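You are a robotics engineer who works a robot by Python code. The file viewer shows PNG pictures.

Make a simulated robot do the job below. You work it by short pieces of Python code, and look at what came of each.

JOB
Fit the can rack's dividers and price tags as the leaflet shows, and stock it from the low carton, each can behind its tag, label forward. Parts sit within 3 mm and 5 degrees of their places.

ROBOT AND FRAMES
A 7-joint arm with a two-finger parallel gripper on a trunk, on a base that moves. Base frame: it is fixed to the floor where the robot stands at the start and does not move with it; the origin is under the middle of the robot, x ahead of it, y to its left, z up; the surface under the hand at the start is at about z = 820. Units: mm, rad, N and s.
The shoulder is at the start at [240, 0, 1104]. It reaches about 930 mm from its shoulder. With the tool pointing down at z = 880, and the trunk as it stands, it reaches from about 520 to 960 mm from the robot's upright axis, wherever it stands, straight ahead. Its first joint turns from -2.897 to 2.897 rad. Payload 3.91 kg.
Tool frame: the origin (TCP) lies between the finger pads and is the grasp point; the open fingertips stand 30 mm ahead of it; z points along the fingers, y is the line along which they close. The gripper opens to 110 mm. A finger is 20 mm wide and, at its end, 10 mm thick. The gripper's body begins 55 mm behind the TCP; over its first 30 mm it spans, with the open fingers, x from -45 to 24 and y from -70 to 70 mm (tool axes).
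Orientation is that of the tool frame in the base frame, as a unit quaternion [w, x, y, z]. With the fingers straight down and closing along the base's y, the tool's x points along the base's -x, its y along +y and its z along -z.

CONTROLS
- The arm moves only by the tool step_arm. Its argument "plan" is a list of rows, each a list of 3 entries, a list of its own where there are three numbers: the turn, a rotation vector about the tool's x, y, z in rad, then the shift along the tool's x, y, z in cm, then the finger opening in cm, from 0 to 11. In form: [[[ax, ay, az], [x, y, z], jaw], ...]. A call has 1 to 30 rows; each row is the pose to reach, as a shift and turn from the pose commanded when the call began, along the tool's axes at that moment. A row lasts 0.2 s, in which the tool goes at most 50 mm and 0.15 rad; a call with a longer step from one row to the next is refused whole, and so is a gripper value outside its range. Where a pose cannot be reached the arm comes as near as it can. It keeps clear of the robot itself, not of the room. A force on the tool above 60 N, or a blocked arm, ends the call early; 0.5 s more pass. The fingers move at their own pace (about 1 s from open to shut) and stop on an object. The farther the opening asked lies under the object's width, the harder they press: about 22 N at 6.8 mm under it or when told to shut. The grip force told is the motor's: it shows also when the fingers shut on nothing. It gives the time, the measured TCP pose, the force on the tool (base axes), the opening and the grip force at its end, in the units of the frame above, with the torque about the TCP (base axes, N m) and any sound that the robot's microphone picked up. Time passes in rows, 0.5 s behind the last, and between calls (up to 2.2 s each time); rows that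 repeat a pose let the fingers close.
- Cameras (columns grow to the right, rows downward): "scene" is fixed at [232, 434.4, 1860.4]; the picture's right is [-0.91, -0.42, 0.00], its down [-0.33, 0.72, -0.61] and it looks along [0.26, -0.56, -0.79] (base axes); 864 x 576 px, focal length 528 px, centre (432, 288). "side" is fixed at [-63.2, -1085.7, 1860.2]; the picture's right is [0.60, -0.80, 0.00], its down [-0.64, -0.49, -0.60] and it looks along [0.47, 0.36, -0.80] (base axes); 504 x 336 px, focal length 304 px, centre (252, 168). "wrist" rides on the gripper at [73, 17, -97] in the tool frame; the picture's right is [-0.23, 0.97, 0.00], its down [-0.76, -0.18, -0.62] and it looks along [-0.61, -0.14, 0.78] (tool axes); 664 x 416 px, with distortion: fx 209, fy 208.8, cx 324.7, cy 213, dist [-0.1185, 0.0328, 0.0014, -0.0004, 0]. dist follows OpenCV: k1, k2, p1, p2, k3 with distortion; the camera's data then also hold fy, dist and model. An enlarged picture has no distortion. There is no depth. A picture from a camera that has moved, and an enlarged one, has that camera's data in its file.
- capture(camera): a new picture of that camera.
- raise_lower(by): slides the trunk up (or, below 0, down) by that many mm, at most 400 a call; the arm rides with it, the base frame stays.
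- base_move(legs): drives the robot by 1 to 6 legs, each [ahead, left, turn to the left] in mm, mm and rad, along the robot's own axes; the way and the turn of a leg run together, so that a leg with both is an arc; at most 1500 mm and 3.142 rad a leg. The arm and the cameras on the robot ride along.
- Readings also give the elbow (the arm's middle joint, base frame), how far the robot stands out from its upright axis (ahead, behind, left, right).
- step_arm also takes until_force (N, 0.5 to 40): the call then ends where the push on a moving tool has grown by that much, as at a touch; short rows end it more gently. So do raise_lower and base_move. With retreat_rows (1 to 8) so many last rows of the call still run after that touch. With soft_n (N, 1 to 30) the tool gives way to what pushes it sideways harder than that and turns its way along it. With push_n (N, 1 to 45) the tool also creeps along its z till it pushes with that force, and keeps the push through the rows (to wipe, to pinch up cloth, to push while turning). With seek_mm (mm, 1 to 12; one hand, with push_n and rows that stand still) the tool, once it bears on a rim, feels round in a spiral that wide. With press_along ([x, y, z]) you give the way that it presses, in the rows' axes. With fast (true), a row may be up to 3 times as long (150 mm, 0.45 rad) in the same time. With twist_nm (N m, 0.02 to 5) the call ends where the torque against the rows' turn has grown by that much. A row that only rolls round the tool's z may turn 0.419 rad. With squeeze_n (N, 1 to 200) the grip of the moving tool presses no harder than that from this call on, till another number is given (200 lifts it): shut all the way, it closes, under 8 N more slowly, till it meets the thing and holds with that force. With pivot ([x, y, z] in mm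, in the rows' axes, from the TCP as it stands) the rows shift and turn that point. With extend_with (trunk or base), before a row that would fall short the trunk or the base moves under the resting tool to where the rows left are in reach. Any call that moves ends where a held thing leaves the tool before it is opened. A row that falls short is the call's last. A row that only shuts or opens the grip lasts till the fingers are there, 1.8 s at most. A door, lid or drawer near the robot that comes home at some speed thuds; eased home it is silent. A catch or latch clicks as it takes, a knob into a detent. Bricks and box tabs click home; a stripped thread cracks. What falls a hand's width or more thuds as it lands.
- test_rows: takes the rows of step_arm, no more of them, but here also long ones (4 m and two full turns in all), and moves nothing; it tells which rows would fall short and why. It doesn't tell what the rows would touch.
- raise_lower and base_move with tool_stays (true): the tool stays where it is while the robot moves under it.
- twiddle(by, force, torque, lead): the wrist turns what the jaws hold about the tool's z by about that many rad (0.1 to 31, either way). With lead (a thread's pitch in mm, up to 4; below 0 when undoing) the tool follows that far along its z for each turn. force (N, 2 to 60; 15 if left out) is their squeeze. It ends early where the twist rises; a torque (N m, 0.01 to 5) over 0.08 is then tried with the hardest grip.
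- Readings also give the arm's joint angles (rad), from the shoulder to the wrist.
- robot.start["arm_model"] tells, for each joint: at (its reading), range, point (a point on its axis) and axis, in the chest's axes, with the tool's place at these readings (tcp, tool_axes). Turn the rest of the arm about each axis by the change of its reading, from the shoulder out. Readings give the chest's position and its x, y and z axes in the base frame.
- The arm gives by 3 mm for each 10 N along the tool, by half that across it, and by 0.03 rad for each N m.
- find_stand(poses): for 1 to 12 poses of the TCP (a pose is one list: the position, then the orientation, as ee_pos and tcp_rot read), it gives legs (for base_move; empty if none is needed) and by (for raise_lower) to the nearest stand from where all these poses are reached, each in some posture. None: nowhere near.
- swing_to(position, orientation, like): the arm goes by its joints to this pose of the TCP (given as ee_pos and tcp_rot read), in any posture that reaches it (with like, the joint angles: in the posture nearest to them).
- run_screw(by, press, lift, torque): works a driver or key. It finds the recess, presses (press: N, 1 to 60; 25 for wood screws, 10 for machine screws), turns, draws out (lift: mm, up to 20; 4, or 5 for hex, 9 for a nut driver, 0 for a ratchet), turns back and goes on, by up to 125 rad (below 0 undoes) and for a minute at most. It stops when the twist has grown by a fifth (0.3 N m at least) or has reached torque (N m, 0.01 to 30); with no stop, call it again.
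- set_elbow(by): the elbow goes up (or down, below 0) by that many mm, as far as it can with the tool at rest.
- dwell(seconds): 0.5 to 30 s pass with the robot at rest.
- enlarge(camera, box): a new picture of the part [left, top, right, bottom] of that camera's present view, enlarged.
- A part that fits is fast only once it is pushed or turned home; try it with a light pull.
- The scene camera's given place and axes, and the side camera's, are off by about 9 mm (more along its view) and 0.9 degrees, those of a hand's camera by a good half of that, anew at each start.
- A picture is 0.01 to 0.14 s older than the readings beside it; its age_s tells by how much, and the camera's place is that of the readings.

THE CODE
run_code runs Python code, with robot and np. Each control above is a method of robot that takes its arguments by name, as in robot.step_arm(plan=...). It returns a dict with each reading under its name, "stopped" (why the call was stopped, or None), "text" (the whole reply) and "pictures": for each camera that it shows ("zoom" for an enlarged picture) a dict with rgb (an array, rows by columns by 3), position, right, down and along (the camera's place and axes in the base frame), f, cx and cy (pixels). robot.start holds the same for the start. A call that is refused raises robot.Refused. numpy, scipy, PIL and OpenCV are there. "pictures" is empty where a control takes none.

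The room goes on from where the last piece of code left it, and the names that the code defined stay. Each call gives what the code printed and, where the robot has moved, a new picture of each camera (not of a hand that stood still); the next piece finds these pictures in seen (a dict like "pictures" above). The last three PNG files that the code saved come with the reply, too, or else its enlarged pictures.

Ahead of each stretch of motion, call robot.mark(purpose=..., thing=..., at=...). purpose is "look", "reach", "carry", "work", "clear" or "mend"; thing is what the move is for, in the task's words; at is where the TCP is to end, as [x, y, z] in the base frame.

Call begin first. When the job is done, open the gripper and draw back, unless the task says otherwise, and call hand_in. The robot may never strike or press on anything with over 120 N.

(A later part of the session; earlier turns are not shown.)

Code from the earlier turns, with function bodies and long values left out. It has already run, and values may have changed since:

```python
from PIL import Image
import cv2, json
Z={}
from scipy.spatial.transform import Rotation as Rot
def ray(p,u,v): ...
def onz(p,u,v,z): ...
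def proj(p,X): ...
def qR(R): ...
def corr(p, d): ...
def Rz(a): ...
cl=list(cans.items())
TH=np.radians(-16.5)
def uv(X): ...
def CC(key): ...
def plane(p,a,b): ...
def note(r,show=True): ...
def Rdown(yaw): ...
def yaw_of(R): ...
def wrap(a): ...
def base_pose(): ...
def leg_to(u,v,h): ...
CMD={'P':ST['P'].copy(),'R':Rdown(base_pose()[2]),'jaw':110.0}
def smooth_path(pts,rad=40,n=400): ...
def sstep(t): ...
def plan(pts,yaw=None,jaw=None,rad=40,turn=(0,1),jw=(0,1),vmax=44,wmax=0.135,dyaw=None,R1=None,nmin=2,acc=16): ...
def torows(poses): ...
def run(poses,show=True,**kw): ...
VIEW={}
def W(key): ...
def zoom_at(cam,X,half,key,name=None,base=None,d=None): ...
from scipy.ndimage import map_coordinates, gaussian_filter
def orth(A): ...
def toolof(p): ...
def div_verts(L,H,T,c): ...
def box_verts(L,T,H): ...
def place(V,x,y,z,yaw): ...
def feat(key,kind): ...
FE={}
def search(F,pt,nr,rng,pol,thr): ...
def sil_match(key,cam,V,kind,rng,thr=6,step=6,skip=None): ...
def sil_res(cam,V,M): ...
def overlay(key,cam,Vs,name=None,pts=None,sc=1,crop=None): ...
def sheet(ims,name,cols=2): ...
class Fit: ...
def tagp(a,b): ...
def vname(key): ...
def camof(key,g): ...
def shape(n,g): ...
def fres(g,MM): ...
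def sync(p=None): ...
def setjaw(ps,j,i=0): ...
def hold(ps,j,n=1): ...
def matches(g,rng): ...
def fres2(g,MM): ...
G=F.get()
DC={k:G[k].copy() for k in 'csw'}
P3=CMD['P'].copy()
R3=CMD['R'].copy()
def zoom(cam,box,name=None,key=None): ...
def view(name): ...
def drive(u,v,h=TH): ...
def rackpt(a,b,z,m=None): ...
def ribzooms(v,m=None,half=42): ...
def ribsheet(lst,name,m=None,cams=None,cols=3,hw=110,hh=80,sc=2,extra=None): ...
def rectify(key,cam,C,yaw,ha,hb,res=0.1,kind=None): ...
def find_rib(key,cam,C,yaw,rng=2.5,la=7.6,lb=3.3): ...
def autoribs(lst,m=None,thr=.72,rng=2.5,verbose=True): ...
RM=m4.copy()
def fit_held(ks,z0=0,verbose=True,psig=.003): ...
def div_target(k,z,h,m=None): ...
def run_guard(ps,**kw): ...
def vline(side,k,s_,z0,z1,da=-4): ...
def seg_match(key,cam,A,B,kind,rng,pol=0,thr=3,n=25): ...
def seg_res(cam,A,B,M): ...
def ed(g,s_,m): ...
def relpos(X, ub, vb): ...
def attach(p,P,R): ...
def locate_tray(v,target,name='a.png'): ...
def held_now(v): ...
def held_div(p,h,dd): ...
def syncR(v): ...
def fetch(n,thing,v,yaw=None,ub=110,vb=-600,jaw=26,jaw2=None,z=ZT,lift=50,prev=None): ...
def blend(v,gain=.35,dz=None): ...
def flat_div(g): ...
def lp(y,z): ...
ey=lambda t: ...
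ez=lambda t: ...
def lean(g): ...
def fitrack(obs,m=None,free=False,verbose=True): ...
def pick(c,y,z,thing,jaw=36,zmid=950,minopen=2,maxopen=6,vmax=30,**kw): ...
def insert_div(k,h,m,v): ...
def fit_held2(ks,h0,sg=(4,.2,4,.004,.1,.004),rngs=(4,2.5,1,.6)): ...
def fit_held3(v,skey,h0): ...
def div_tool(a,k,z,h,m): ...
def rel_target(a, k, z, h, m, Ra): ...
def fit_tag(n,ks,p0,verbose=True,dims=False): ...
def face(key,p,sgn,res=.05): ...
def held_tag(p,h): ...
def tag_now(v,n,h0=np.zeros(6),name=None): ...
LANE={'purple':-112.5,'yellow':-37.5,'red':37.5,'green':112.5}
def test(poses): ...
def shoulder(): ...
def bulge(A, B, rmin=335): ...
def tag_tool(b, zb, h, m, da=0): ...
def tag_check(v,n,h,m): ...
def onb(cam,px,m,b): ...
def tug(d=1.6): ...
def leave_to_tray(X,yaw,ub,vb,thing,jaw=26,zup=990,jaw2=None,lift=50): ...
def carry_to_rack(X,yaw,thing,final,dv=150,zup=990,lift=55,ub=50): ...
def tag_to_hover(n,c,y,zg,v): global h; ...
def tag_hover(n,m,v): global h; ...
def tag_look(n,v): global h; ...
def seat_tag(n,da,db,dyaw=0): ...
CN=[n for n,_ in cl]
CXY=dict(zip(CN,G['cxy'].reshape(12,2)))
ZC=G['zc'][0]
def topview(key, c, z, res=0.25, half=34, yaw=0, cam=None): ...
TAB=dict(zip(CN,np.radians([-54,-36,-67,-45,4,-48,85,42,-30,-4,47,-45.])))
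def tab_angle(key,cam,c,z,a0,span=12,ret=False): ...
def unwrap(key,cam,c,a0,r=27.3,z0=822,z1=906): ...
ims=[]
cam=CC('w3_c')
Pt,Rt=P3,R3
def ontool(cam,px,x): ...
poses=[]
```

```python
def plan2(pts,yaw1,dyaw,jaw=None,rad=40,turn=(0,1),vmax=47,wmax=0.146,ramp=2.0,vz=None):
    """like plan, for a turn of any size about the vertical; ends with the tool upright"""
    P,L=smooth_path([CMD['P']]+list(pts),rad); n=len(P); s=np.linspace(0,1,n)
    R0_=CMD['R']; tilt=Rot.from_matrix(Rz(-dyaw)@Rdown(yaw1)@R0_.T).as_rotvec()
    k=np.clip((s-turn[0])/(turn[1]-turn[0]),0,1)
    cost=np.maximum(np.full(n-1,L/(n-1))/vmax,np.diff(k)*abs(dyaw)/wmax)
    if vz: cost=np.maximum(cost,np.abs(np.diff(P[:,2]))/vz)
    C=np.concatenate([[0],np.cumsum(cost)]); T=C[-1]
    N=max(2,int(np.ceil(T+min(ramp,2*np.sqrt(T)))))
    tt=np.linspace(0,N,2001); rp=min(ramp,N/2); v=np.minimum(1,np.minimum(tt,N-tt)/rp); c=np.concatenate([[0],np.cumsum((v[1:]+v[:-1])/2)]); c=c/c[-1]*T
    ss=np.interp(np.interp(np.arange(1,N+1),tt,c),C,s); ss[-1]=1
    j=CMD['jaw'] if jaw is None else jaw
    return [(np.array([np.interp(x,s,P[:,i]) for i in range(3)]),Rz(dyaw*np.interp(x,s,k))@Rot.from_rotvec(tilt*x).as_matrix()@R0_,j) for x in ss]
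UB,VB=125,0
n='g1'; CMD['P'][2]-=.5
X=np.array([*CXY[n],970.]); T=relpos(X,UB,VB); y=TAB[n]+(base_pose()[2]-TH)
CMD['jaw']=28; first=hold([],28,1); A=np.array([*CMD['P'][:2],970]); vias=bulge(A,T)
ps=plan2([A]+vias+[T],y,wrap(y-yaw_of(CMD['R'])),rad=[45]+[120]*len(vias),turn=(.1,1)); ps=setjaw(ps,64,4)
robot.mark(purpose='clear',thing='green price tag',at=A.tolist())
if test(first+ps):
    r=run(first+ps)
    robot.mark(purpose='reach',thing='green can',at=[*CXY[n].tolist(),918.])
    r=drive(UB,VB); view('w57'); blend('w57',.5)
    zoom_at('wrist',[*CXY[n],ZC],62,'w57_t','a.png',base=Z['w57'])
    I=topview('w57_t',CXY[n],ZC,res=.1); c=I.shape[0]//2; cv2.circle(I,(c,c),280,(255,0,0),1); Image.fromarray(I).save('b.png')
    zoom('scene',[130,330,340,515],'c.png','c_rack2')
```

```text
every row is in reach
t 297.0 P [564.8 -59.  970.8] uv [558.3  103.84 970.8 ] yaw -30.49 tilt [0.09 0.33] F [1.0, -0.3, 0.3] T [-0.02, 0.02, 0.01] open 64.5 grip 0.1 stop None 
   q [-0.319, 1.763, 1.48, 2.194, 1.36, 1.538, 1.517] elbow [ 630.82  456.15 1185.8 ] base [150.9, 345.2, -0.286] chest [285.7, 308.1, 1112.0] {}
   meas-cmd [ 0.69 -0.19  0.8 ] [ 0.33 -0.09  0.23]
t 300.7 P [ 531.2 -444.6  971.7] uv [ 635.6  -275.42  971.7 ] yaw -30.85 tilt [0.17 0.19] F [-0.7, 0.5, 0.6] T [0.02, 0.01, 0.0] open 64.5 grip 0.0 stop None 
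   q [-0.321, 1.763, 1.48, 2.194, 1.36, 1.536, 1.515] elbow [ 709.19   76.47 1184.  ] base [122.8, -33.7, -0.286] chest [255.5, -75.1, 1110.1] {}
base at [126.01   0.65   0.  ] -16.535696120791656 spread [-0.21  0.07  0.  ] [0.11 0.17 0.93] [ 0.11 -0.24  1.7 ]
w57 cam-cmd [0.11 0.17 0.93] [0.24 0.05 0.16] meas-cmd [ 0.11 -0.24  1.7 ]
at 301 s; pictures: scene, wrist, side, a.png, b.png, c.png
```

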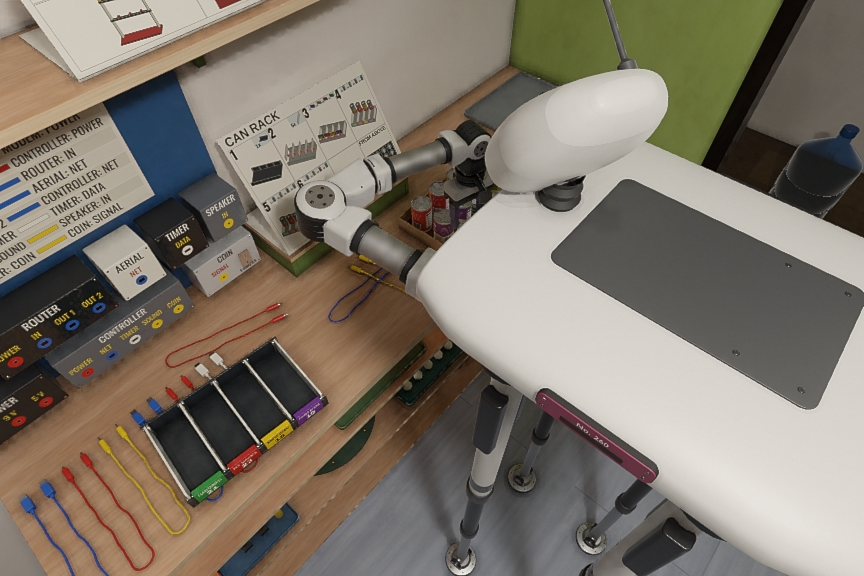

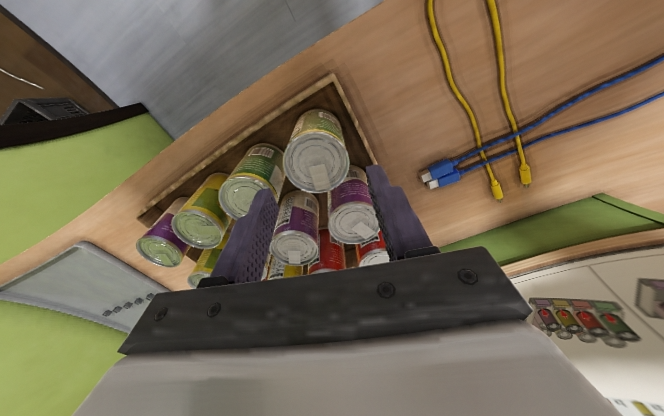

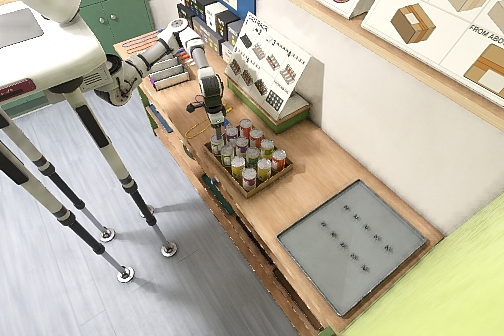

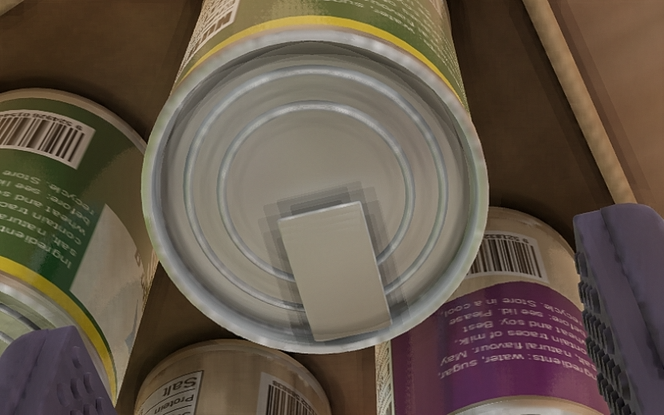

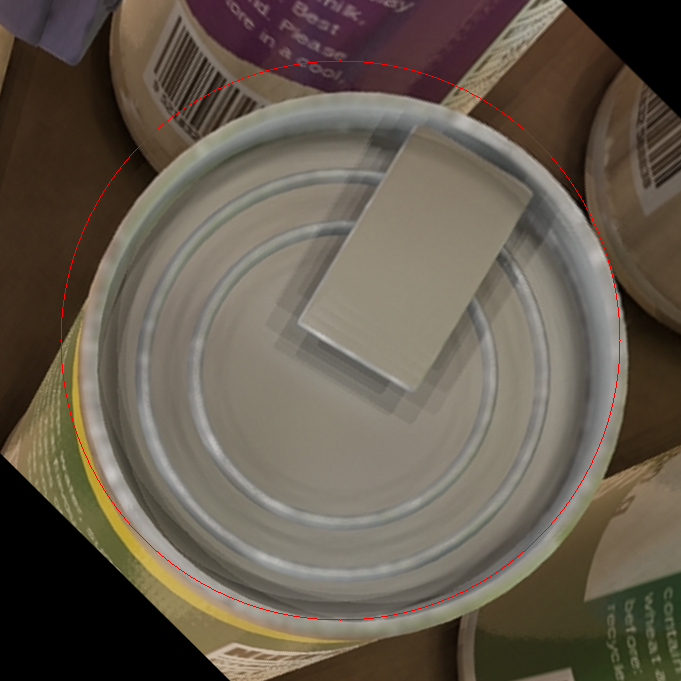

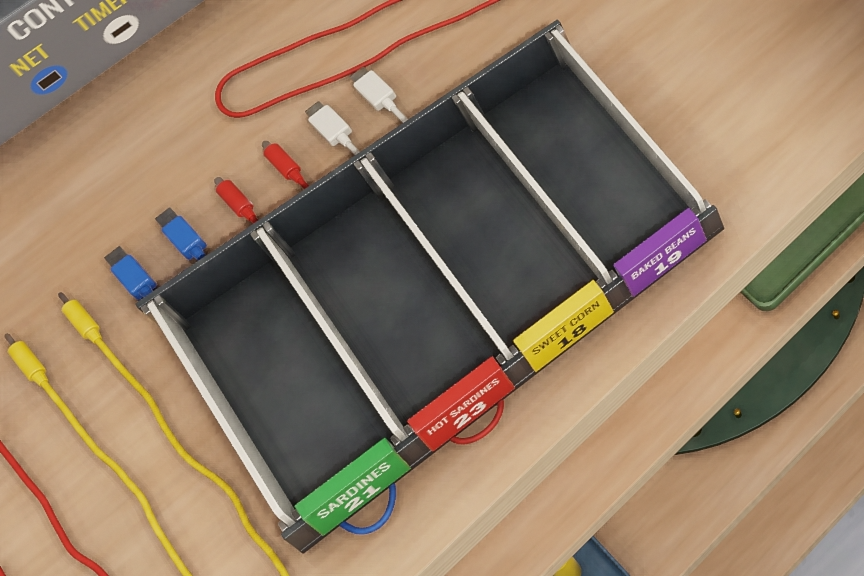

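```python
_feat=feat
def feat(key,kind):
    if kind!='metal': return _feat(key,kind)
    if (key,kind) not in FE:
        im=Z[key]['rgb'].astype(float); FE[key,kind]=gaussian_filter(im.min(2)-0.7*(im.max(2)-im.min(2)),0.8)
    return FE[key,kind]
def rim_pts(c,z,r,t): return np.stack([c[0]+r*np.cos(t),c[1]+r*np.sin(t),np.full(len(t),z)],1)
def rim_match(key,cam,c,z,r,rng,span=115,skip=None,thr=2.0):
    d=np.array(c[:2])-cam['position'][:2]; a0=np.arctan2(d[1],d[0])
    if np.linalg.norm(d)<r+3: span=180
    t=a0+np.radians(np.arange(-span,span+.1,3)); u=proj(cam,rim_pts(c,z,r,t)); uo=proj(cam,rim_pts(c,z,r+1,t)); ut=proj(cam,rim_pts(c,z,r,t+.01)); out=[]
    for i in range(len(t)):
        tg=ut[i]-u[i]; tg/=np.linalg.norm(tg); nr=np.array([-tg[1],tg[0]]); s=nr@(uo[i]-u[i]); nr*=np.sign(s)
        if skip is not None and skip(key,u[i]): continue
        m=search(feat(key,'metal'),u[i],nr,max(2.,rng*abs(s)),-1,thr)
        if m is not None: out.append((t[i],*m,*nr))
    return np.array(out).reshape(-1,5)
def rim_res(cam,c,z,r,M):
    if len(M)==0: return np.zeros(0)
    return ((M[:,1:3]-proj(cam,rim_pts(c,z,r,M[:,0])))*M[:,3:5]).sum(1)
zoom('wrist',[125,150,290,275],None,'w57_l'); zoom('wrist',[255,180,400,275],None,'w57_m')
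use={'w57_t':['g1'],'w57_l':['g2','y3b','p4'],'w57_m':['p1','p2'],'w1_cans':['r1','r2','y3','r4','p2','g3','y4'],'s_c1':['r1','r2','p1','p2','g1','g2','g3'],'s_c2':['y3b','p4','y4','r4'],'c_c1':CN}
f=Fit(); f.add('o',[-1.5,-1.5,0],[2,2,.7]); f.add('o1',[0,0,0],[1,1,.5]); f.add('oc',[0,0,0],1.5); f.add('os',[0,0,0],1.5); f.add('z',ZC-1.5,3); f.add('r',27.8,1); f.add('c',np.array([CXY[n] for n in CN]).ravel(),1); g=f.get()
def cpos(g,key,n):
    c=g['c'].reshape(-1,2)[CN.index(n)]; o=g['o'] if key.startswith('w57') else g['o1'] if key[0]=='w' else g['o'+key[0]]
    return c+o[:2],g['z'][0]+o[2],g['r'][0]
C={k:CC(k) for k in use}
for rng in(2.5,1.5,.8):
    MM={(k,n):rim_match(k,C[k],*cpos(g,k,n),rng) for k in use for n in use[k]}
    fr=lambda g:np.concatenate([rim_res(C[k],*cpos(g,k,n),M)/1.2 for (k,n),M in MM.items()])
    g=f.solve(fr,'cauchy',12)
for k in g:
    if k!='c': print(k,g[k],f.sd[k])
print(g['c'].reshape(-1,2)-np.array([CXY[n] for n in CN]))
def rim_overlay(key,cam,lst,Ms=()):
    im=np.ascontiguousarray(Z[key]['rgb']).copy(); t=np.linspace(0,2*np.pi,90)
    for c,z,r in lst: cv2.polylines(im,[((proj(cam,rim_pts(c,z,r,t))-.5)*16).astype(np.int32)],True,(0,120,255),1,cv2.LINE_AA,4)
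    for M in Ms:
        for q in M[:,1:3]: cv2.circle(im,(int(q[0]*16-8),int(q[1]*16-8)),16,(255,0,0),-1,cv2.LINE_AA,4)
    return im
sheet([rim_overlay(k,C[k],[cpos(g,k,n) for n in use[k]],[MM[k,n] for n in use[k]]) for k in('w57_t','w57_l','w57_m','w1_cans')],'a.png'); GC=g
```

```text
o [-1.99 -1.16  0.01] [0.27 0.32 0.41]
o1 [-0.6  -1.   -0.01] [0.27 0.3  0.38]
oc [-0.17 -0.93 -0.53] [0.38 0.91 0.7 ]
os [-0.74 -0.44  0.99] [0.6  0.53 0.73]
z [905.44] [0.47]
r [27.3] [0.03]
[[ 0.01 -0.16]
 [ 0.23  0.02]
 [ 0.35 -1.22]
 [ 0.06 -0.28]
 [-0.4   0.9 ]
 [-0.27  0.2 ]
 [-0.57 -0.5 ]
 [-0.2  -0.37]
 [-0.49 -0.18]
 [-0.08  0.7 ]
 [-0.22 -0.65]
 [ 0.45  0.02]]
at 301 s; pictures: a.png
```

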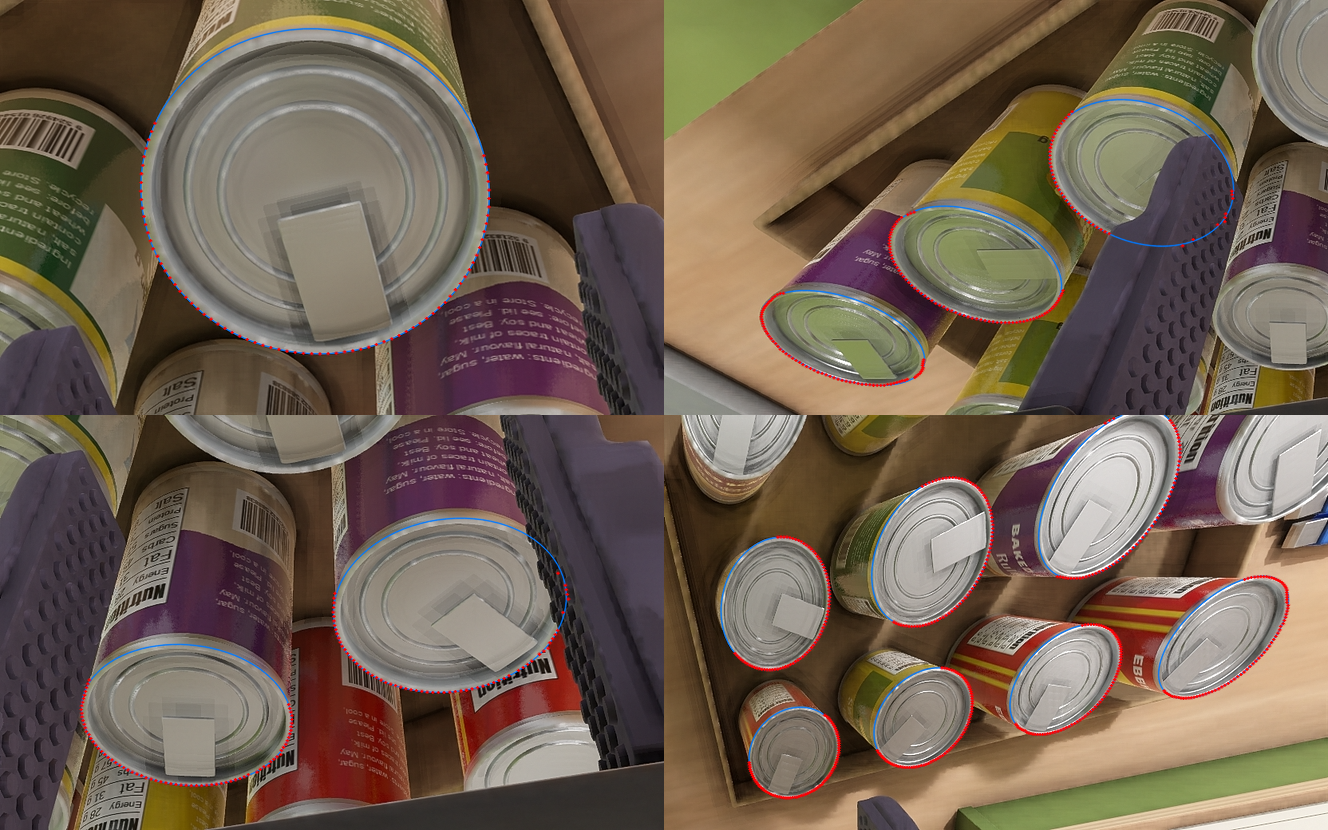

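```python
import inspect
print(CMD, RM)
print({n:(np.round(CXY[n],1),round(np.degrees(TAB[n]),1)) for n in CN})
print(GC['c'].reshape(-1,2).round(1),GC['o'])
print(list(VIEW.keys())[-5:], list(Z.keys())[-20:])
```

```text
{'P': array([ 531.09, -444.36,  970.66]), 'R': array([[-0.86,  0.52, -0.  ],
       [ 0.52,  0.86,  0.  ],
       [ 0.  ,  0.  , -1.  ]]), 'jaw': 64} [783.35 182.47  -0.4   75.     4.38  87.16 852.31 868.04]
{'r1': (array([ 676.5, -483.3]), np.float64(-53.9)), 'r2': (array([ 657. , -556.2]), np.float64(-36.7)), 'y3': (array([ 637.7, -627.6]), np.float64(-64.6)), 'r4': (array([ 618.9, -701.2]), np.float64(-45.3)), 'p1': (array([ 603.4, -464.9]), np.float64(4.2)), 'p2': (array([ 584.1, -536.9]), np.float64(-48.8)), 'g3': (array([ 565.1, -608.9]), np.float64(84.7)), 'y4': (array([ 545.7, -681.5]), np.float64(43.8)), 'g1': (array([ 529.9, -444.2]), np.float64(-31.2)), 'g2': (array([ 510.3, -517.9]), np.float64(-6.1)), 'y3b': (array([ 491.2, -589.4]), np.float64(47.0)), 'p4': (array([ 471.5, -662.6]), np.float64(-43.9))}
[[ 676.5 -483.5]
 [ 657.2 -556.2]
 [ 638.  -628.8]
 [ 619.  -701.5]
 [ 603.  -464. ]
 [ 583.8 -536.7]
 [ 564.6 -609.4]
 [ 545.5 -681.9]
 [ 529.4 -444.4]
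 [ 510.2 -517.2]
 [ 491.  -590.1]
 [ 472.  -662.6]] [-1.99 -1.16  0.01]
['w53', 'w541', 'w55', 'w56', 'w57'] ['w541_b2', 'w541_b3', 'w541_b4', 'w55', 'w55_w', 'w55_u', 'w55_h', 'w56', 'w56_w', 'w56_u', 'w56_h', 'c_c1', 'c_c2', 's_c1', 's_c2', 'w57', 'w57_t', 'c_rack2', 'w57_l', 'w57_m']
at 301 s; pictures: none, as the robot has not moved
```

```python
from PIL import Image
Image.fromarray(Z['w57']['rgb']).resize((1328,832)).save('a.png')
p=robot.capture(camera='scene')['pictures']['scene']; Image.fromarray(p['rgb']).resize((1296,864)).save('b.png')
print([k for k in Z if 'leaf' in k or 'lf' in k])
print(list(Z.keys())[:40])
```

```text
['w1_leaf', 'w1_leaf2']
['s_rack', 's_tray', 's_cart', 'c_tray1', 'c_tray2', 's_tray1', 'c_tray', 'c_cart', 'c_rack', 'w_rack0', 'w_fl', 'w_fr', 's_hand', 'w_r1', 'w_r2', 'w_r3', 'c_r1', 'c_r2', 's_r1', 'c0', 's0', 'w0', 'w1', 'c1', 's1', 'w1_leaf', 'w1_cans', 'w1_tray', 'c_r3', 'w1_leaf2', 'w2', 'w2_a', 'w2_b', 's2_a', 'w2_c', 'w2_y', 'w2_d4', 'w3', 'w3_a', 'w3_b']
at 301 s; pictures: a.png, b.png
```

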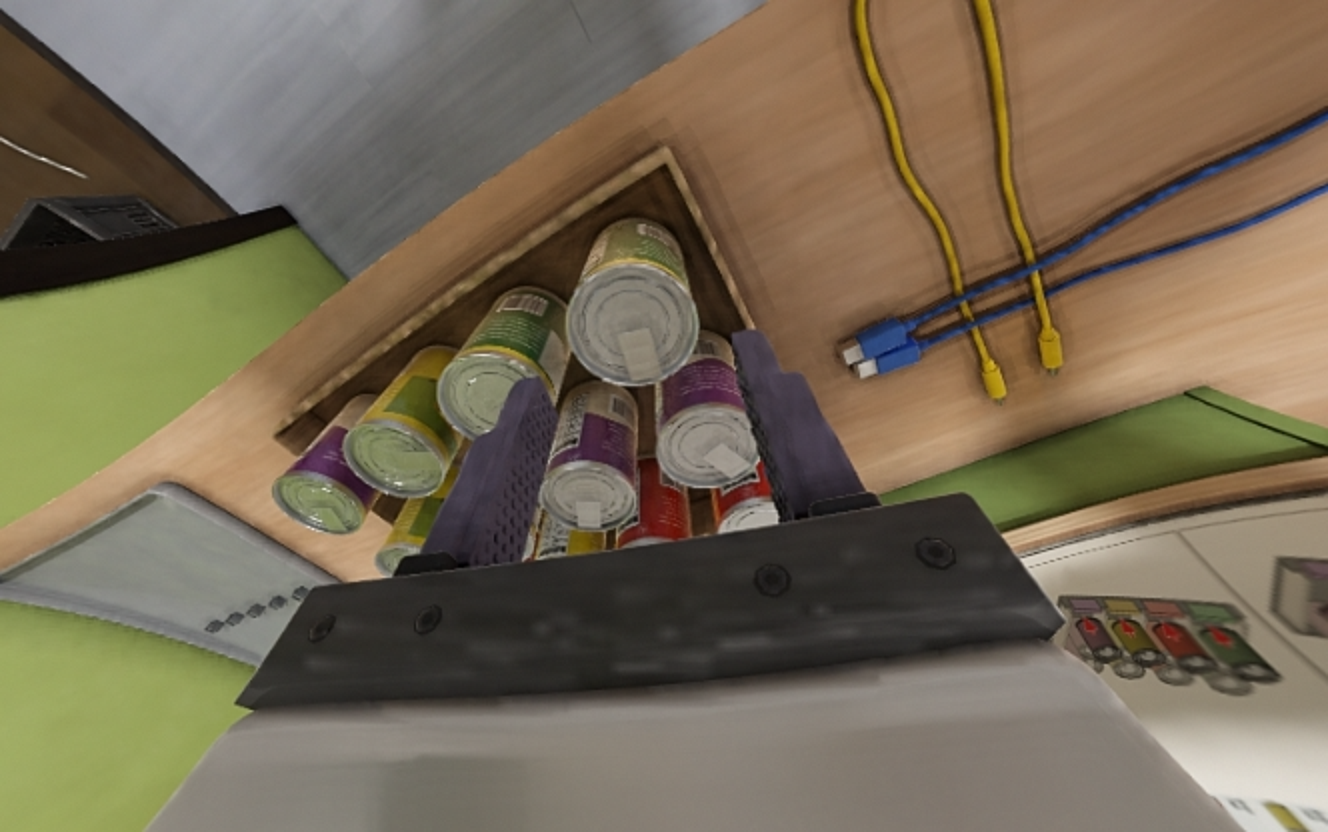

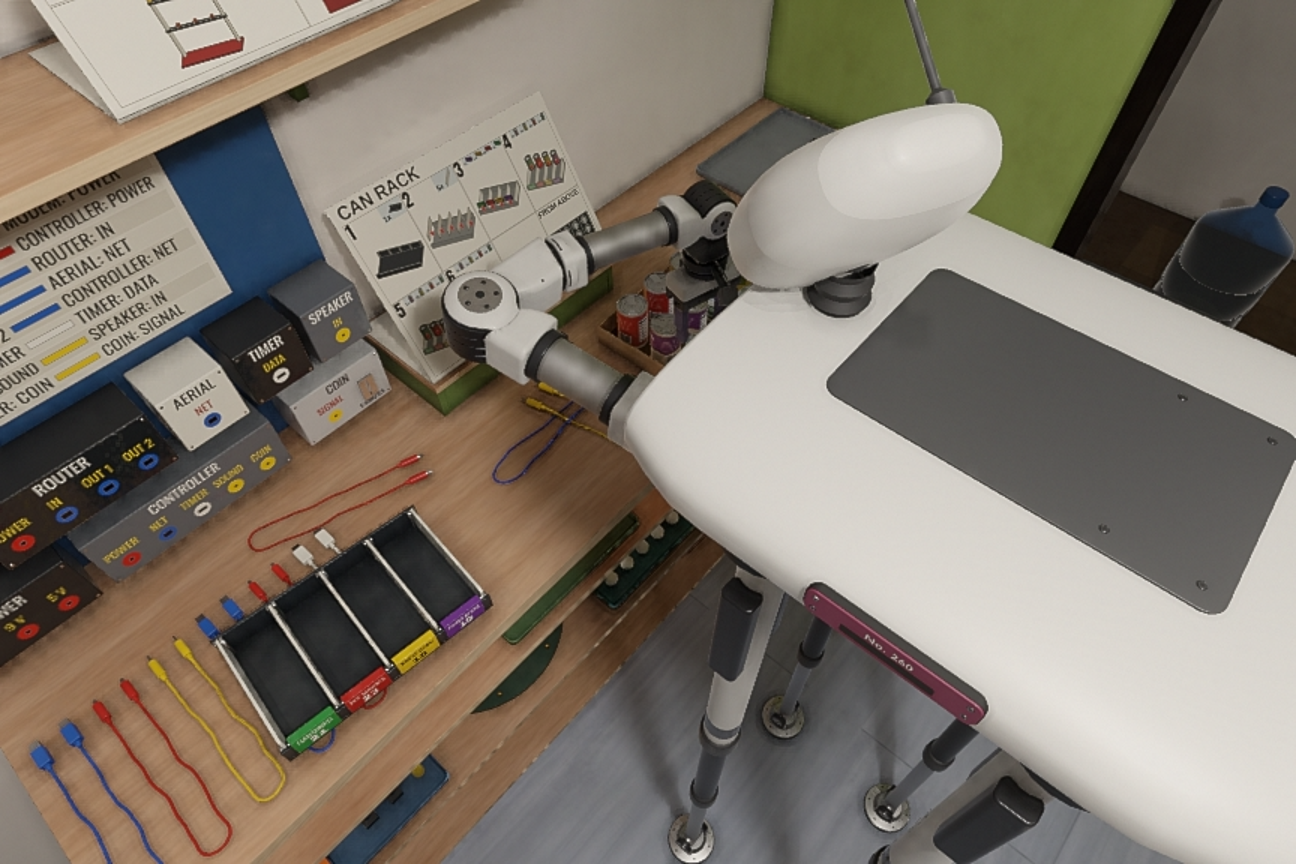

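```python
Image.fromarray(Z['w1_leaf2']['rgb']).save('a.png'); Image.fromarray(Z['w1_leaf']['rgb']).save('b.png')
sheet([Z['w57_t']['rgb'],Z['w57_l']['rgb'],Z['w57_m']['rgb']],'c.png')
print(Z['w1_leaf2']['rgb'].shape)
```

```text
(415, 664, 3)
at 301 s; pictures: a.png, b.png, c.png
```

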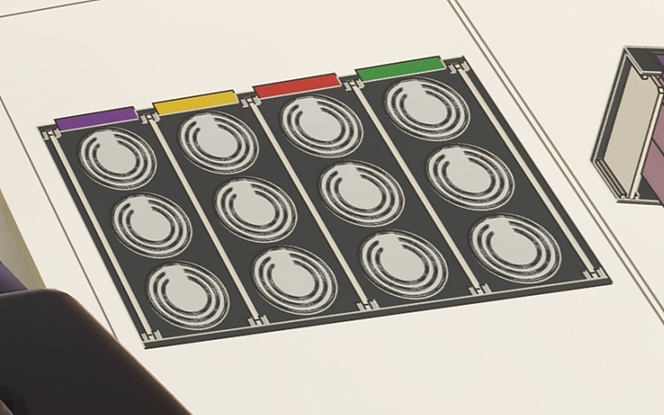

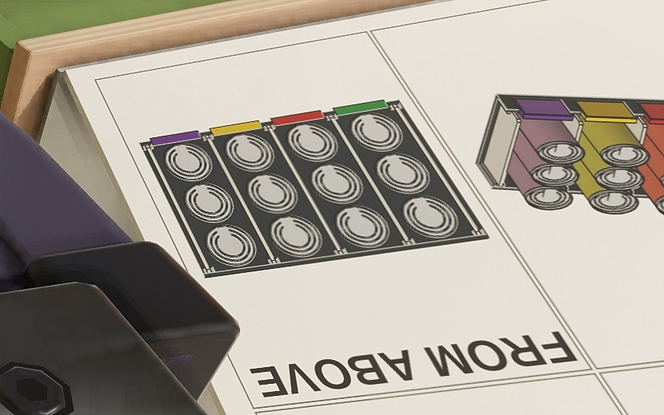

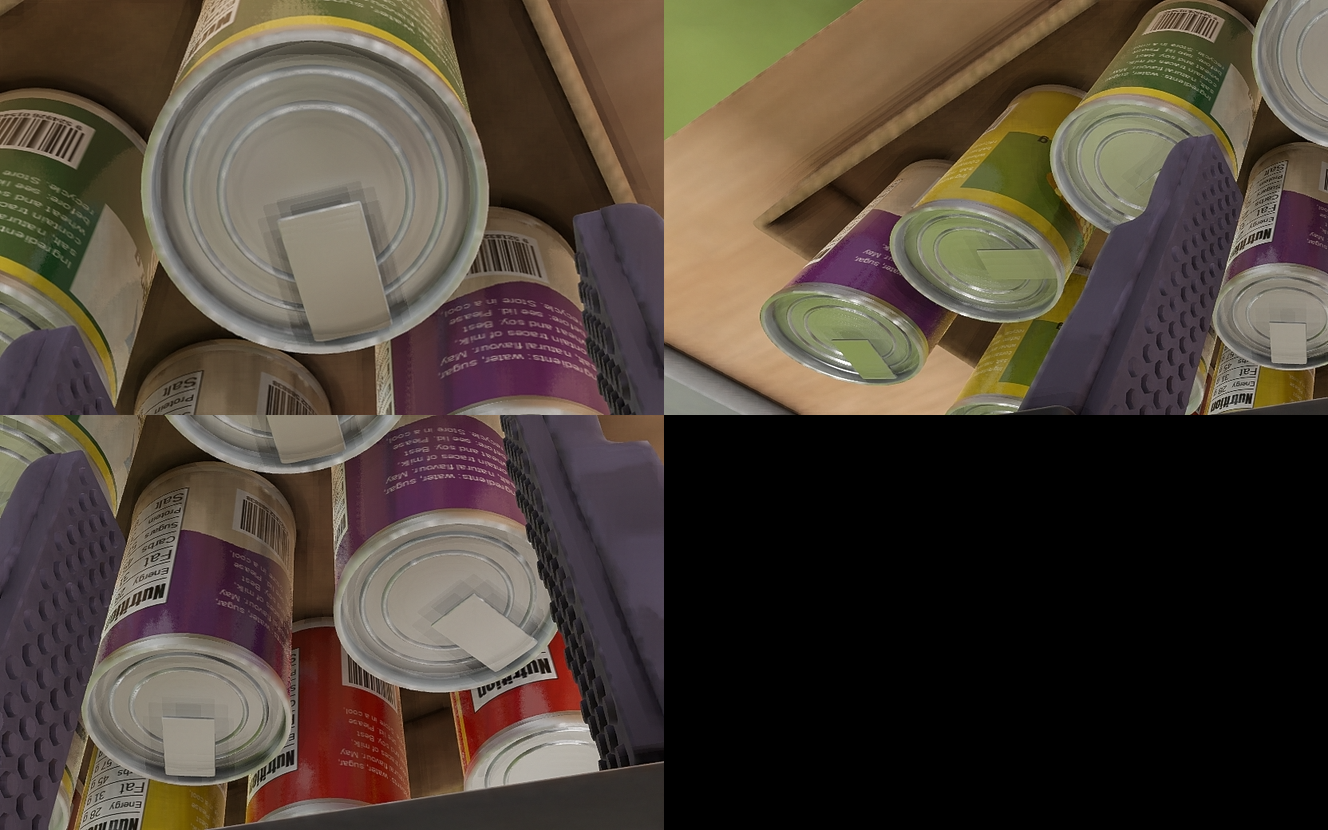

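```python
from scipy.optimize import least_squares
RC=27.3; ZC=905.4
def canfit(v,c0,z,key,half=95,rng=(4,2,1.2),freez=False,skip=None,span=115,a0=None):
    if key not in Z: zoom_at('wrist',np.array([c0[0],c0[1],z]),half,key,base=Z[v])
    cam=CC(key); x=np.array([c0[0],c0[1],z],float)
    for g in rng:
        M=rim_match(key,cam,x[:2],x[2],RC,g,span=span,skip=skip)
        f=(lambda p:rim_res(cam,p[:2],p[2],RC,M)) if freez else (lambda p:rim_res(cam,p[:2],z,RC,M))
        s=least_squares(f,x if freez else x[:2],loss='soft_l1',f_scale=1.); x[:len(s.x)]=s.x
    out={'c':x,'n':len(M),'rms':float(np.sqrt(np.mean(s.fun**2))),'med':float(np.median(np.abs(s.fun))),'im':rim_overlay(key,cam,[(x[:2],x[2],RC)],[M])}
    if a0 is not None: out['tab'],out['tb']=tab_angle(key,cam,x[:2],x[2]-1.5,a0,ret=True)
    print(key,'c',x,'n',out['n'],'rms %.2f med %.2f'%(out['rms'],out['med']),('tab %.2f'%np.degrees(out['tab']),out['tb'][2:]) if a0 is not None else '')
    return out
o=canfit('w57',CXY['g1']+[-2,-1.2],ZC,'w57_t',a0=TAB['g1']); o=canfit('w57',CXY['g1']+[-2,-1.2],ZC,'w57_t',a0=TAB['g1'],freez=True)
o=canfit('w57',CXY['g1']+[-2,-1.2],ZC,'w57_t',a0=TAB['g1'])
print(np.degrees(yaw_of(CMD['R'])),np.degrees(yaw_of(VIEW['w57']['Rc'])),VIEW['w57']['Pc'],VIEW['w57']['P'],CMD['P'])
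def grab(c,yaw,thing,z=918,jaw=64):
    tgt=np.array([c[0],c[1],z]); robot.mark(purpose='reach',thing=thing,at=tgt.tolist())
    via=[c[0],c[1],min(946,CMD['P'][2]-5)]
    L=np.linalg.norm(CMD['P']-via); tf=L/(L+via[2]-z)
    ps=setjaw(plan([via,tgt],R1=Rdown(yaw),turn=(0,max(tf,.3)),rad=12,vmax=20),jaw)
    ps=hold(hold(ps,jaw,1),40,1); r=run(ps)
    return (not r['stopped']) and 48<r['opening']<57 and r['gripper_force']>5
ok=grab(o['c'],o['tab'],'green can'); print(ok)
view('w58')
```

```text
w57_t c [ 527.41 -445.53  905.4 ] n 77 rms 0.20 med 0.13 ('tab -31.04', array([-6.9,  6.9]))
w57_t c [ 527.47 -445.61  905.25] n 77 rms 0.16 med 0.12 ('tab -31.05', array([-6.9,  7.1]))
w57_t c [ 527.41 -445.53  905.4 ] n 77 rms 0.20 med 0.13 ('tab -31.04', array([-6.9,  6.9]))
-31.1144841519304 -31.036726656639217 [ 531.2  -444.19  970.93] [ 531.2 -444.6  971.7] [ 531.09 -444.36  970.66]
t 302.8 P [ 526.3 -445.8  920.2] uv [ 631.24 -277.96  920.2 ] yaw -30.85 tilt [0.17 0.19] F [0.1, 0.0, 0.9] T [-0.01, -0.03, 0.0] open 52.2 grip 22.0 stop None 
   q [-0.302, 1.705, 1.6, 2.215, 1.478, 1.47, 1.487] elbow [ 716.45   72.36 1155.5 ] base [122.8, -34.0, -0.286] chest [255.4, -75.1, 1110.2] {}
   meas-cmd [-1.11 -0.27  2.2 ] [ 0.19 -0.17  0.19]
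True
w58 cam-cmd [-1.38  0.01  0.28] [0.11 0.03 0.  ] meas-cmd [-1.11 -0.27  2.2 ]
at 303 s; pictures: scene, wrist, side
```

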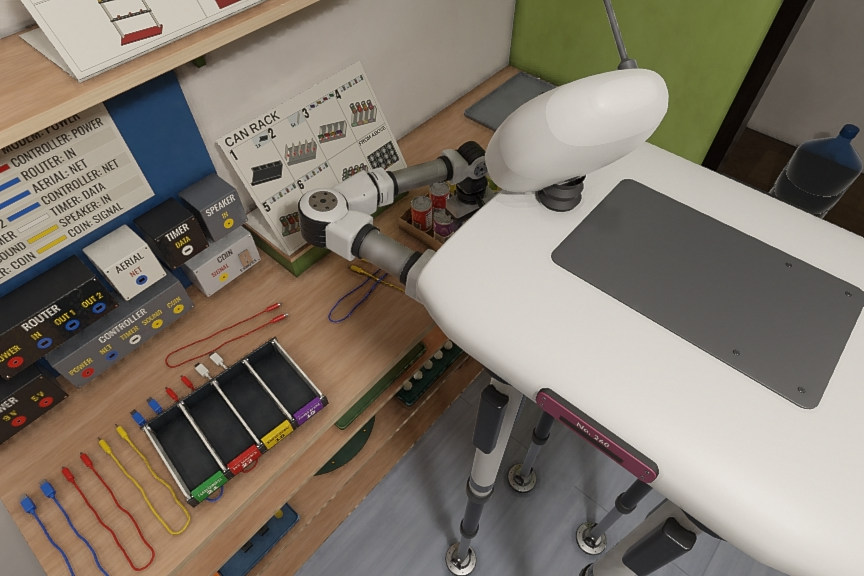

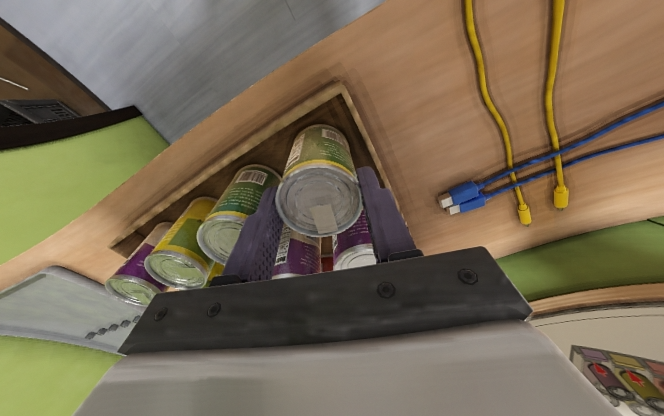

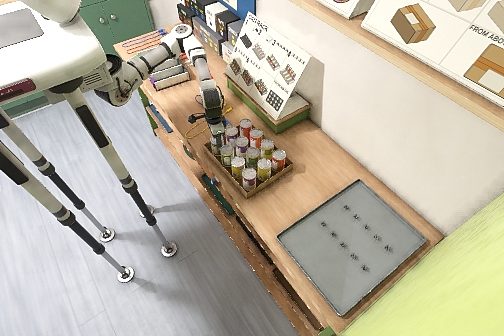

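```python
def held(v,dz=12.6,half=110):
    P=VIEW[v]['cP']; R=VIEW[v]['Rc']; c0=P+R@[0,0,dz]
    o=canfit(v,c0[:2],c0[2],v+'_h',half=half,freez=True,span=125,a0=yaw_of(R))
    o['tool']=R.T@(o['c']-P); o['dtab']=wrap(o['tab']-yaw_of(R)); print('  in tool',o['tool'],'dtab %.2f'%np.degrees(o['dtab'])); return o
h=held('w58'); Image.fromarray(h['im']).save('a.png')
YF=RM[2]+np.pi
def carry(n,a,zh,zc=1028):
    tgt=rackpt(a,LANE[COL[n[0]]],zh); A=np.array([*CMD['P'][:2],zc]); B=np.array([*tgt[:2],zc])
    dy=(YF-yaw_of(CMD['R']))%(2*np.pi)
    pts=[A]+bulge(A,B)+[B,tgt]
    L=np.sum(np.linalg.norm(np.diff(np.array([CMD['P']]+pts),axis=0),axis=1))
    return tgt,plan2(pts,YF,dy,rad=[40]+[120]*(len(pts)-3)+[60],turn=(95/L,1-10/L))
COL={'r':'red','g':'green','y':'yellow','p':'purple'}
tgt,ps=carry('g1',60,975); print(len(ps),tgt); 
for P,R,j in ps: print(P,uv(P),round(np.degrees(yaw_of(R)),1))
test(ps)
```

```text
w58_h c [ 529.8  -447.61  902.99] n 83 rms 1.25 med 0.35 ('tab -30.87', array([-7.1,  7.2]))
  in tool [-3.13 -0.57 15.  ] dtab 0.17
27 [882.62 262.48 975.  ]
[ 527.41 -445.53  929.57] [ 632.23 -277.39  929.57] -31.0
[ 527.41 -445.53  964.26] [ 632.23 -277.39  964.26] -31.0
[ 529.33 -441.71 1009.82] [ 632.99 -273.18 1009.82] -30.8
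[ 542.37 -415.73 1027.68] [ 638.11 -244.57 1027.68] -22.6
[ 558.42 -383.72 1028.  ] [ 644.41 -209.32 1028.  ] -14.3
[ 574.49 -351.7  1028.  ] [ 650.72 -174.06 1028.  ] -6.1
[ 590.55 -319.69 1028.  ] [ 657.03 -138.8  1028.  ] 2.1
[ 606.61 -287.67 1028.  ] [ 663.34 -103.54 1028.  ] 10.4
[ 622.68 -255.65 1028.  ] [ 669.64  -68.27 1028.  ] 18.6
[ 638.74 -223.63 1028.  ] [ 675.95  -33.01 1028.  ] 26.8
[ 654.8  -191.62 1028.  ] [ 682.26    2.25 1028.  ] 35.1
[ 670.87 -159.6  1028.  ] [ 688.57   37.51 1028.  ] 43.3
[ 686.93 -127.58 1028.  ] [ 694.88   72.77 1028.  ] 51.5
[ 702.99  -95.56 1028.  ] [ 701.19  108.03 1028.  ] 59.8
[ 719.06  -63.55 1028.  ] [ 707.49  143.29 1028.  ] 68.0
[ 735.12  -31.53 1028.  ] [ 713.8   178.55 1028.  ] 76.2
[ 751.18    0.49 1028.  ] [ 720.11  213.82 1028.  ] 84.5
[ 767.25   32.51 1028.  ] [ 726.42  249.08 1028.  ] 92.7
[ 783.31   64.52 1028.  ] [ 732.73  284.34 1028.  ] 100.9
[ 799.37   96.54 1028.  ] [ 739.04  319.6  1028.  ] 109.2
[ 815.44  128.56 1028.  ] [ 745.34  354.86 1028.  ] 117.4
[ 831.5   160.58 1028.  ] [ 751.65  390.12 1028.  ] 125.6
[ 847.56  192.59 1028.  ] [ 757.96  425.38 1028.  ] 133.9
[ 863.59  224.55 1026.64] [ 764.26  460.57 1026.64] 142.1
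[ 877.62  252.5  1010.79] [ 769.76  491.36 1010.79] 150.3
[882.26 261.76 986.39] [771.59 501.56 986.39] 156.5
[882.62 262.48 975.  ] [771.73 502.35 975.  ] 156.9
would fall short: row 25 (row 25: joint 7 at its end (1 is at the shoulder); short by 21.0 mm and 3.752 rad; another posture of the arm reaches the last pose; with extend_with the robot looks for a place from which the rows are in reach)
at 303 s; pictures: scene, wrist, side, a.png
```

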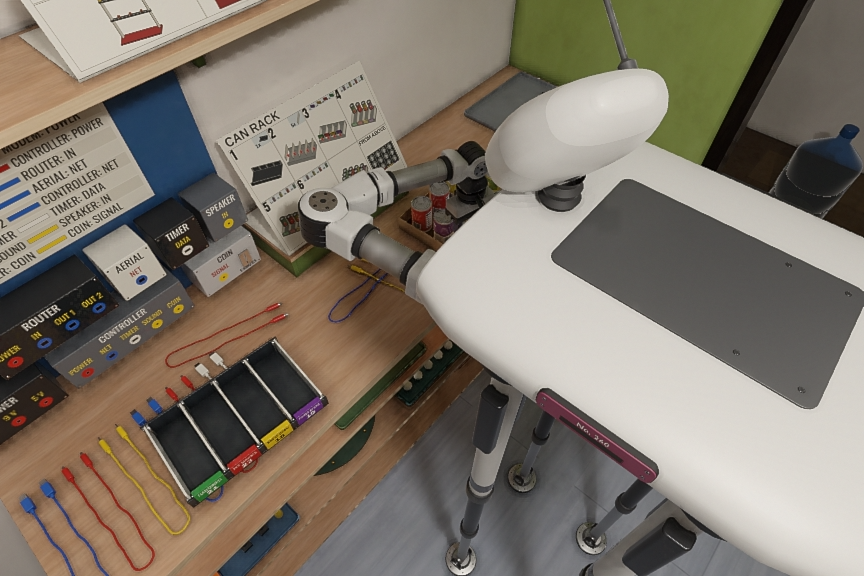

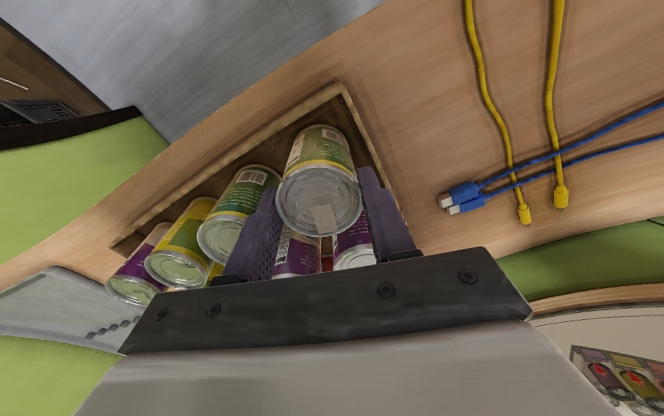

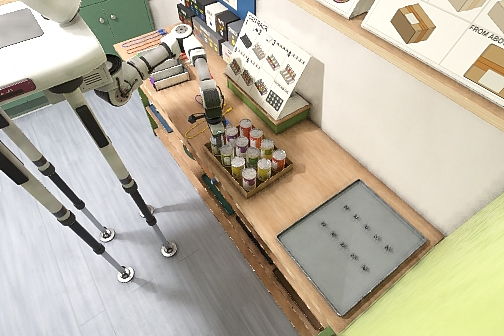

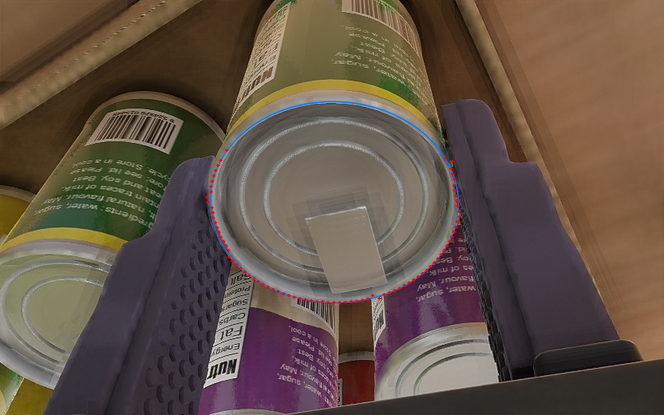

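```python
def torows(poses):
    out=[]; prev=np.zeros(3)
    for P,R,j in poses:
        rv=Rot.from_matrix(CMD['R'].T@R).as_rotvec(); n=np.linalg.norm(rv)
        if n>1e-6:
            c=[rv+k*2*np.pi*rv/n for k in(-1,0,1)]; rv=min(c,key=lambda x:np.linalg.norm(x-prev))
        prev=rv; out.append([rv.tolist(),((CMD['R'].T@(P-CMD['P']))/10).tolist(),float(np.clip(j/10,0,11))])
    return out
print(np.round([r[0] for r in torows(ps)[-5:]],3)); test(ps)
def held(v,dz=12.6,half=75,span=62):
    P=VIEW[v]['cP']; R=VIEW[v]['Rc']; c0=P+R@[0,0,dz]
    o=canfit(v,c0[:2],c0[2],v+'_hh',half=half,freez=False,span=span,a0=yaw_of(R))
    o['tool']=R.T@(o['c']-P); o['dtab']=wrap(o['tab']-yaw_of(R)); print('  in tool',o['tool'],'dtab %.2f'%np.degrees(o['dtab'])); return o
h=held('w58'); Image.fromarray(h['im']).save('a.png')
h=held('w58',dz=13.6)
o=canfit('w58',CMD['P'][:2],905.4,'w58_hh',freez=True,span=66)
# neighbours, to see where the hand really is
for n in['g2','y3b','p4']:
    o=canfit('w58',CXY[n]+[-2,-1.2],ZC,'w58_'+n,half=60,span=80,freez=False); print(n,o['c'][:2]-GC['c'].reshape(-1,2)[CN.index(n)])
print(robot.start['arm_model'])
```

```text
[[ 0.    0.   -2.88]
 [ 0.    0.   -3.02]
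 [ 0.    0.   -3.17]
 [ 0.    0.   -3.27]
 [ 0.    0.   -3.28]]
every row is in reach
w58_hh c [ 527.9  -445.96  905.4 ] n 42 rms 1.11 med 0.14 ('tab -30.81', array([-6.9,  7. ]))
  in tool [-0.65 -0.13 12.6 ] dtab 0.24
w58_hh c [ 528.61 -446.73  904.4 ] n 41 rms 1.08 med 0.10 ('tab -30.80', array([-6.9,  7.1]))
  in tool [-1.66 -0.42 13.6 ] dtab 0.24
w58_hh c [ 528.6  -446.66  904.46] n 45 rms 1.77 med 0.15 
w58_g2 c [ 509.12 -518.83  905.4 ] n 29 rms 0.56 med 0.15 
g2 [-1.09 -1.63]
w58_y3b c [ 489.56 -592.13  905.4 ] n 46 rms 1.61 med 0.48 
y3b [-1.39 -2.04]
w58_p4 c [ 471.48 -665.3   905.4 ] n 41 rms 1.00 med 0.70 
p4 [-0.51 -2.68]
{'at': [-1.13132, 1.80502, 1.23185, 1.97973, 1.2144, 1.77657, 2.2157], 'range': [[-2.86234, 2.86234], [-1.15192, 2.16421], [-2.56563, 2.56563], [0.03491, 2.56563], [-2.86234, 2.86234], [-2.00713, 2.00713], [-3.00197, 3.00197]], 'point': [[100.0, 0.0, 100.0], [100.0, 0.0, 0.0], [144.7, 95.1, 25.1], [277.9, 300.3, 94.9], [370.6, 232.1, 130.5], [514.7, 40.6, 180.6], [514.7, 40.5, 110.6]], 'axis': [[0.0, 0.0, -1.0], [0.905, -0.4254, 0.0], [0.4138, 0.8803, 0.232], [0.3939, 0.0566, -0.9174], [0.5885, -0.7823, 0.2044], [0.7991, 0.6011, 0.0], [0.0001, -0.0001, -1.0]], 'slides': [False, False, False, False, False, False, False], 'tcp': [514.7, 40.5, -24.4], 'tool_axes': [[-1.0, 0.0, -0.0001], [0.0, 1.0, -0.0001], [0.0001, -0.0001, -1.0]]}
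at 303 s; pictures: scene, wrist, side, a.png
```

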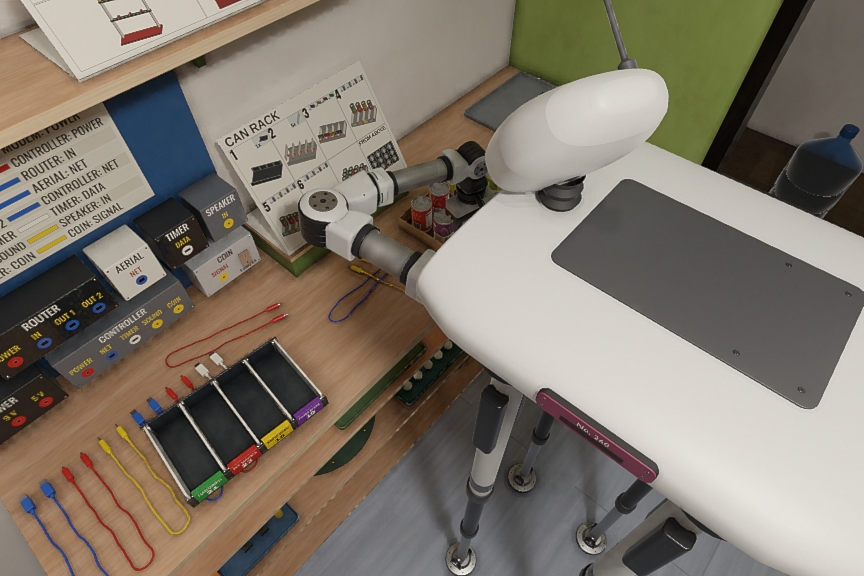

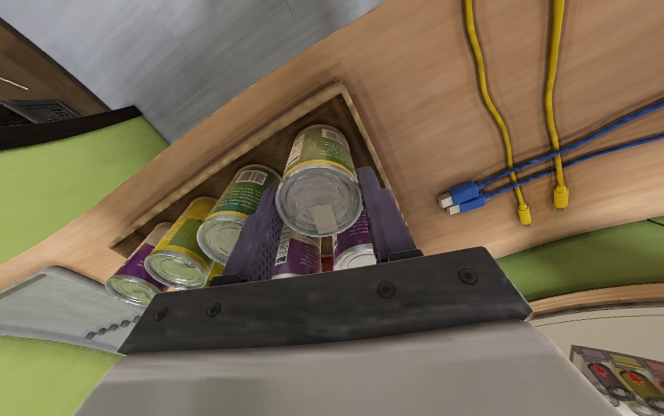

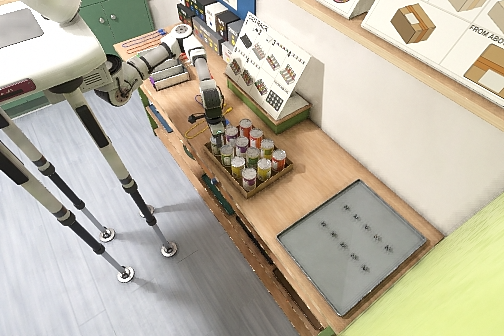

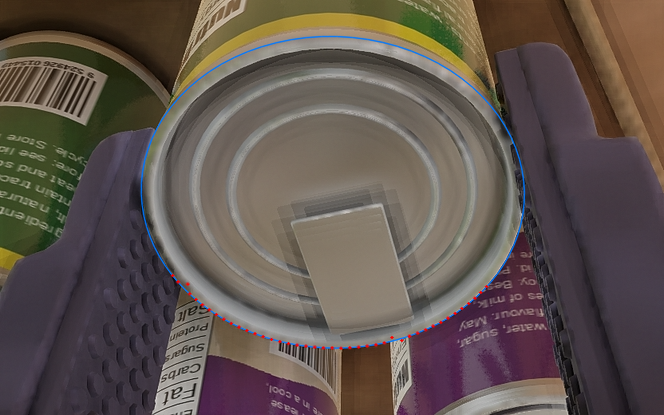

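```python
sc=corr(seen['scene'],DC['c'])
for u in[(75,386),(190,310),(195,297),(258,262),(0,445),(60,408)]: print(u,uv(onz(sc,np.array(u,float),820)).round())
print(uv(rackpt(60+100,112.5,0)))
tgt,ps=carry('g1',58.5,975)
if test(ps):
    robot.mark(purpose='carry',thing='green can',at=rackpt(59.5,112.5,922).tolist())
    r=run(hold(ps,40,1)); view('w59')
```

```text
Traceback (most recent call last):
  File "code98", line 2, in <module>
    for u in[(75,386),(190,310),(195,297),(258,262),(0,445),(60,408)]: print(u,uv(onz(sc,np.array(u,float),820)).round())
                                                                                  ~~~^^^^^^^^^^^^^^^^^^^^^^^^^^
TypeError: onz() missing 1 required positional argument: 'z'
at 303 s; pictures: none, as the robot has not moved
```

```python
for u in[(75,386),(190,310),(195,297),(258,262),(0,445),(60,408)]: print(u,uv(onz(sc,u[0],u[1],820)).round())
print(uv(rackpt(60+100,112.5,0)))
```

```text
(75, 386) [1043.  589.  820.]
(190, 310) [1027.  307.  820.]
(195, 297) [1052.  276.  820.]
(258, 262) [1025.  103.  820.]
(0, 445) [1031.  754.  820.]
(60, 408) [1017.  635.  820.]
[871.07 490.92   0.  ]
at 303 s; pictures: none, as the robot has not moved
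```

```python
tgt,ps=carry('g1',58.5,975)
if test(ps):
    robot.mark(purpose='carry',thing='green can',at=rackpt(59.5,112.5,922).tolist())
    r=run(hold(ps,40,1)); view('w59')
```

```text
every row is in reach
t 308.6 P [878.9 264.6 976.9] uv [767.56 503.32 976.9 ] yaw 157.04 tilt [0.25 0.07] F [0.1, -0.9, -3.1] T [0.01, -0.01, 0.0] open 52.2 grip 21.8 stop None 
   q [-1.461, 1.707, 1.581, 1.117, 1.445, 1.618, 0.452] elbow [ 439.87  351.19 1160.3 ] base [122.7, -34.0, -0.286] chest [255.6, -75.0, 1110.2] {}
   meas-cmd [-2.34  1.54  1.9 ] [ 0.07 -0.25  0.11]
w59 cam-cmd [-1.96  2.47  2.08] [ 0.09 -0.18  0.16] meas-cmd [-2.34  1.54  1.9 ]
at 309 s; pictures: scene, wrist, side
```

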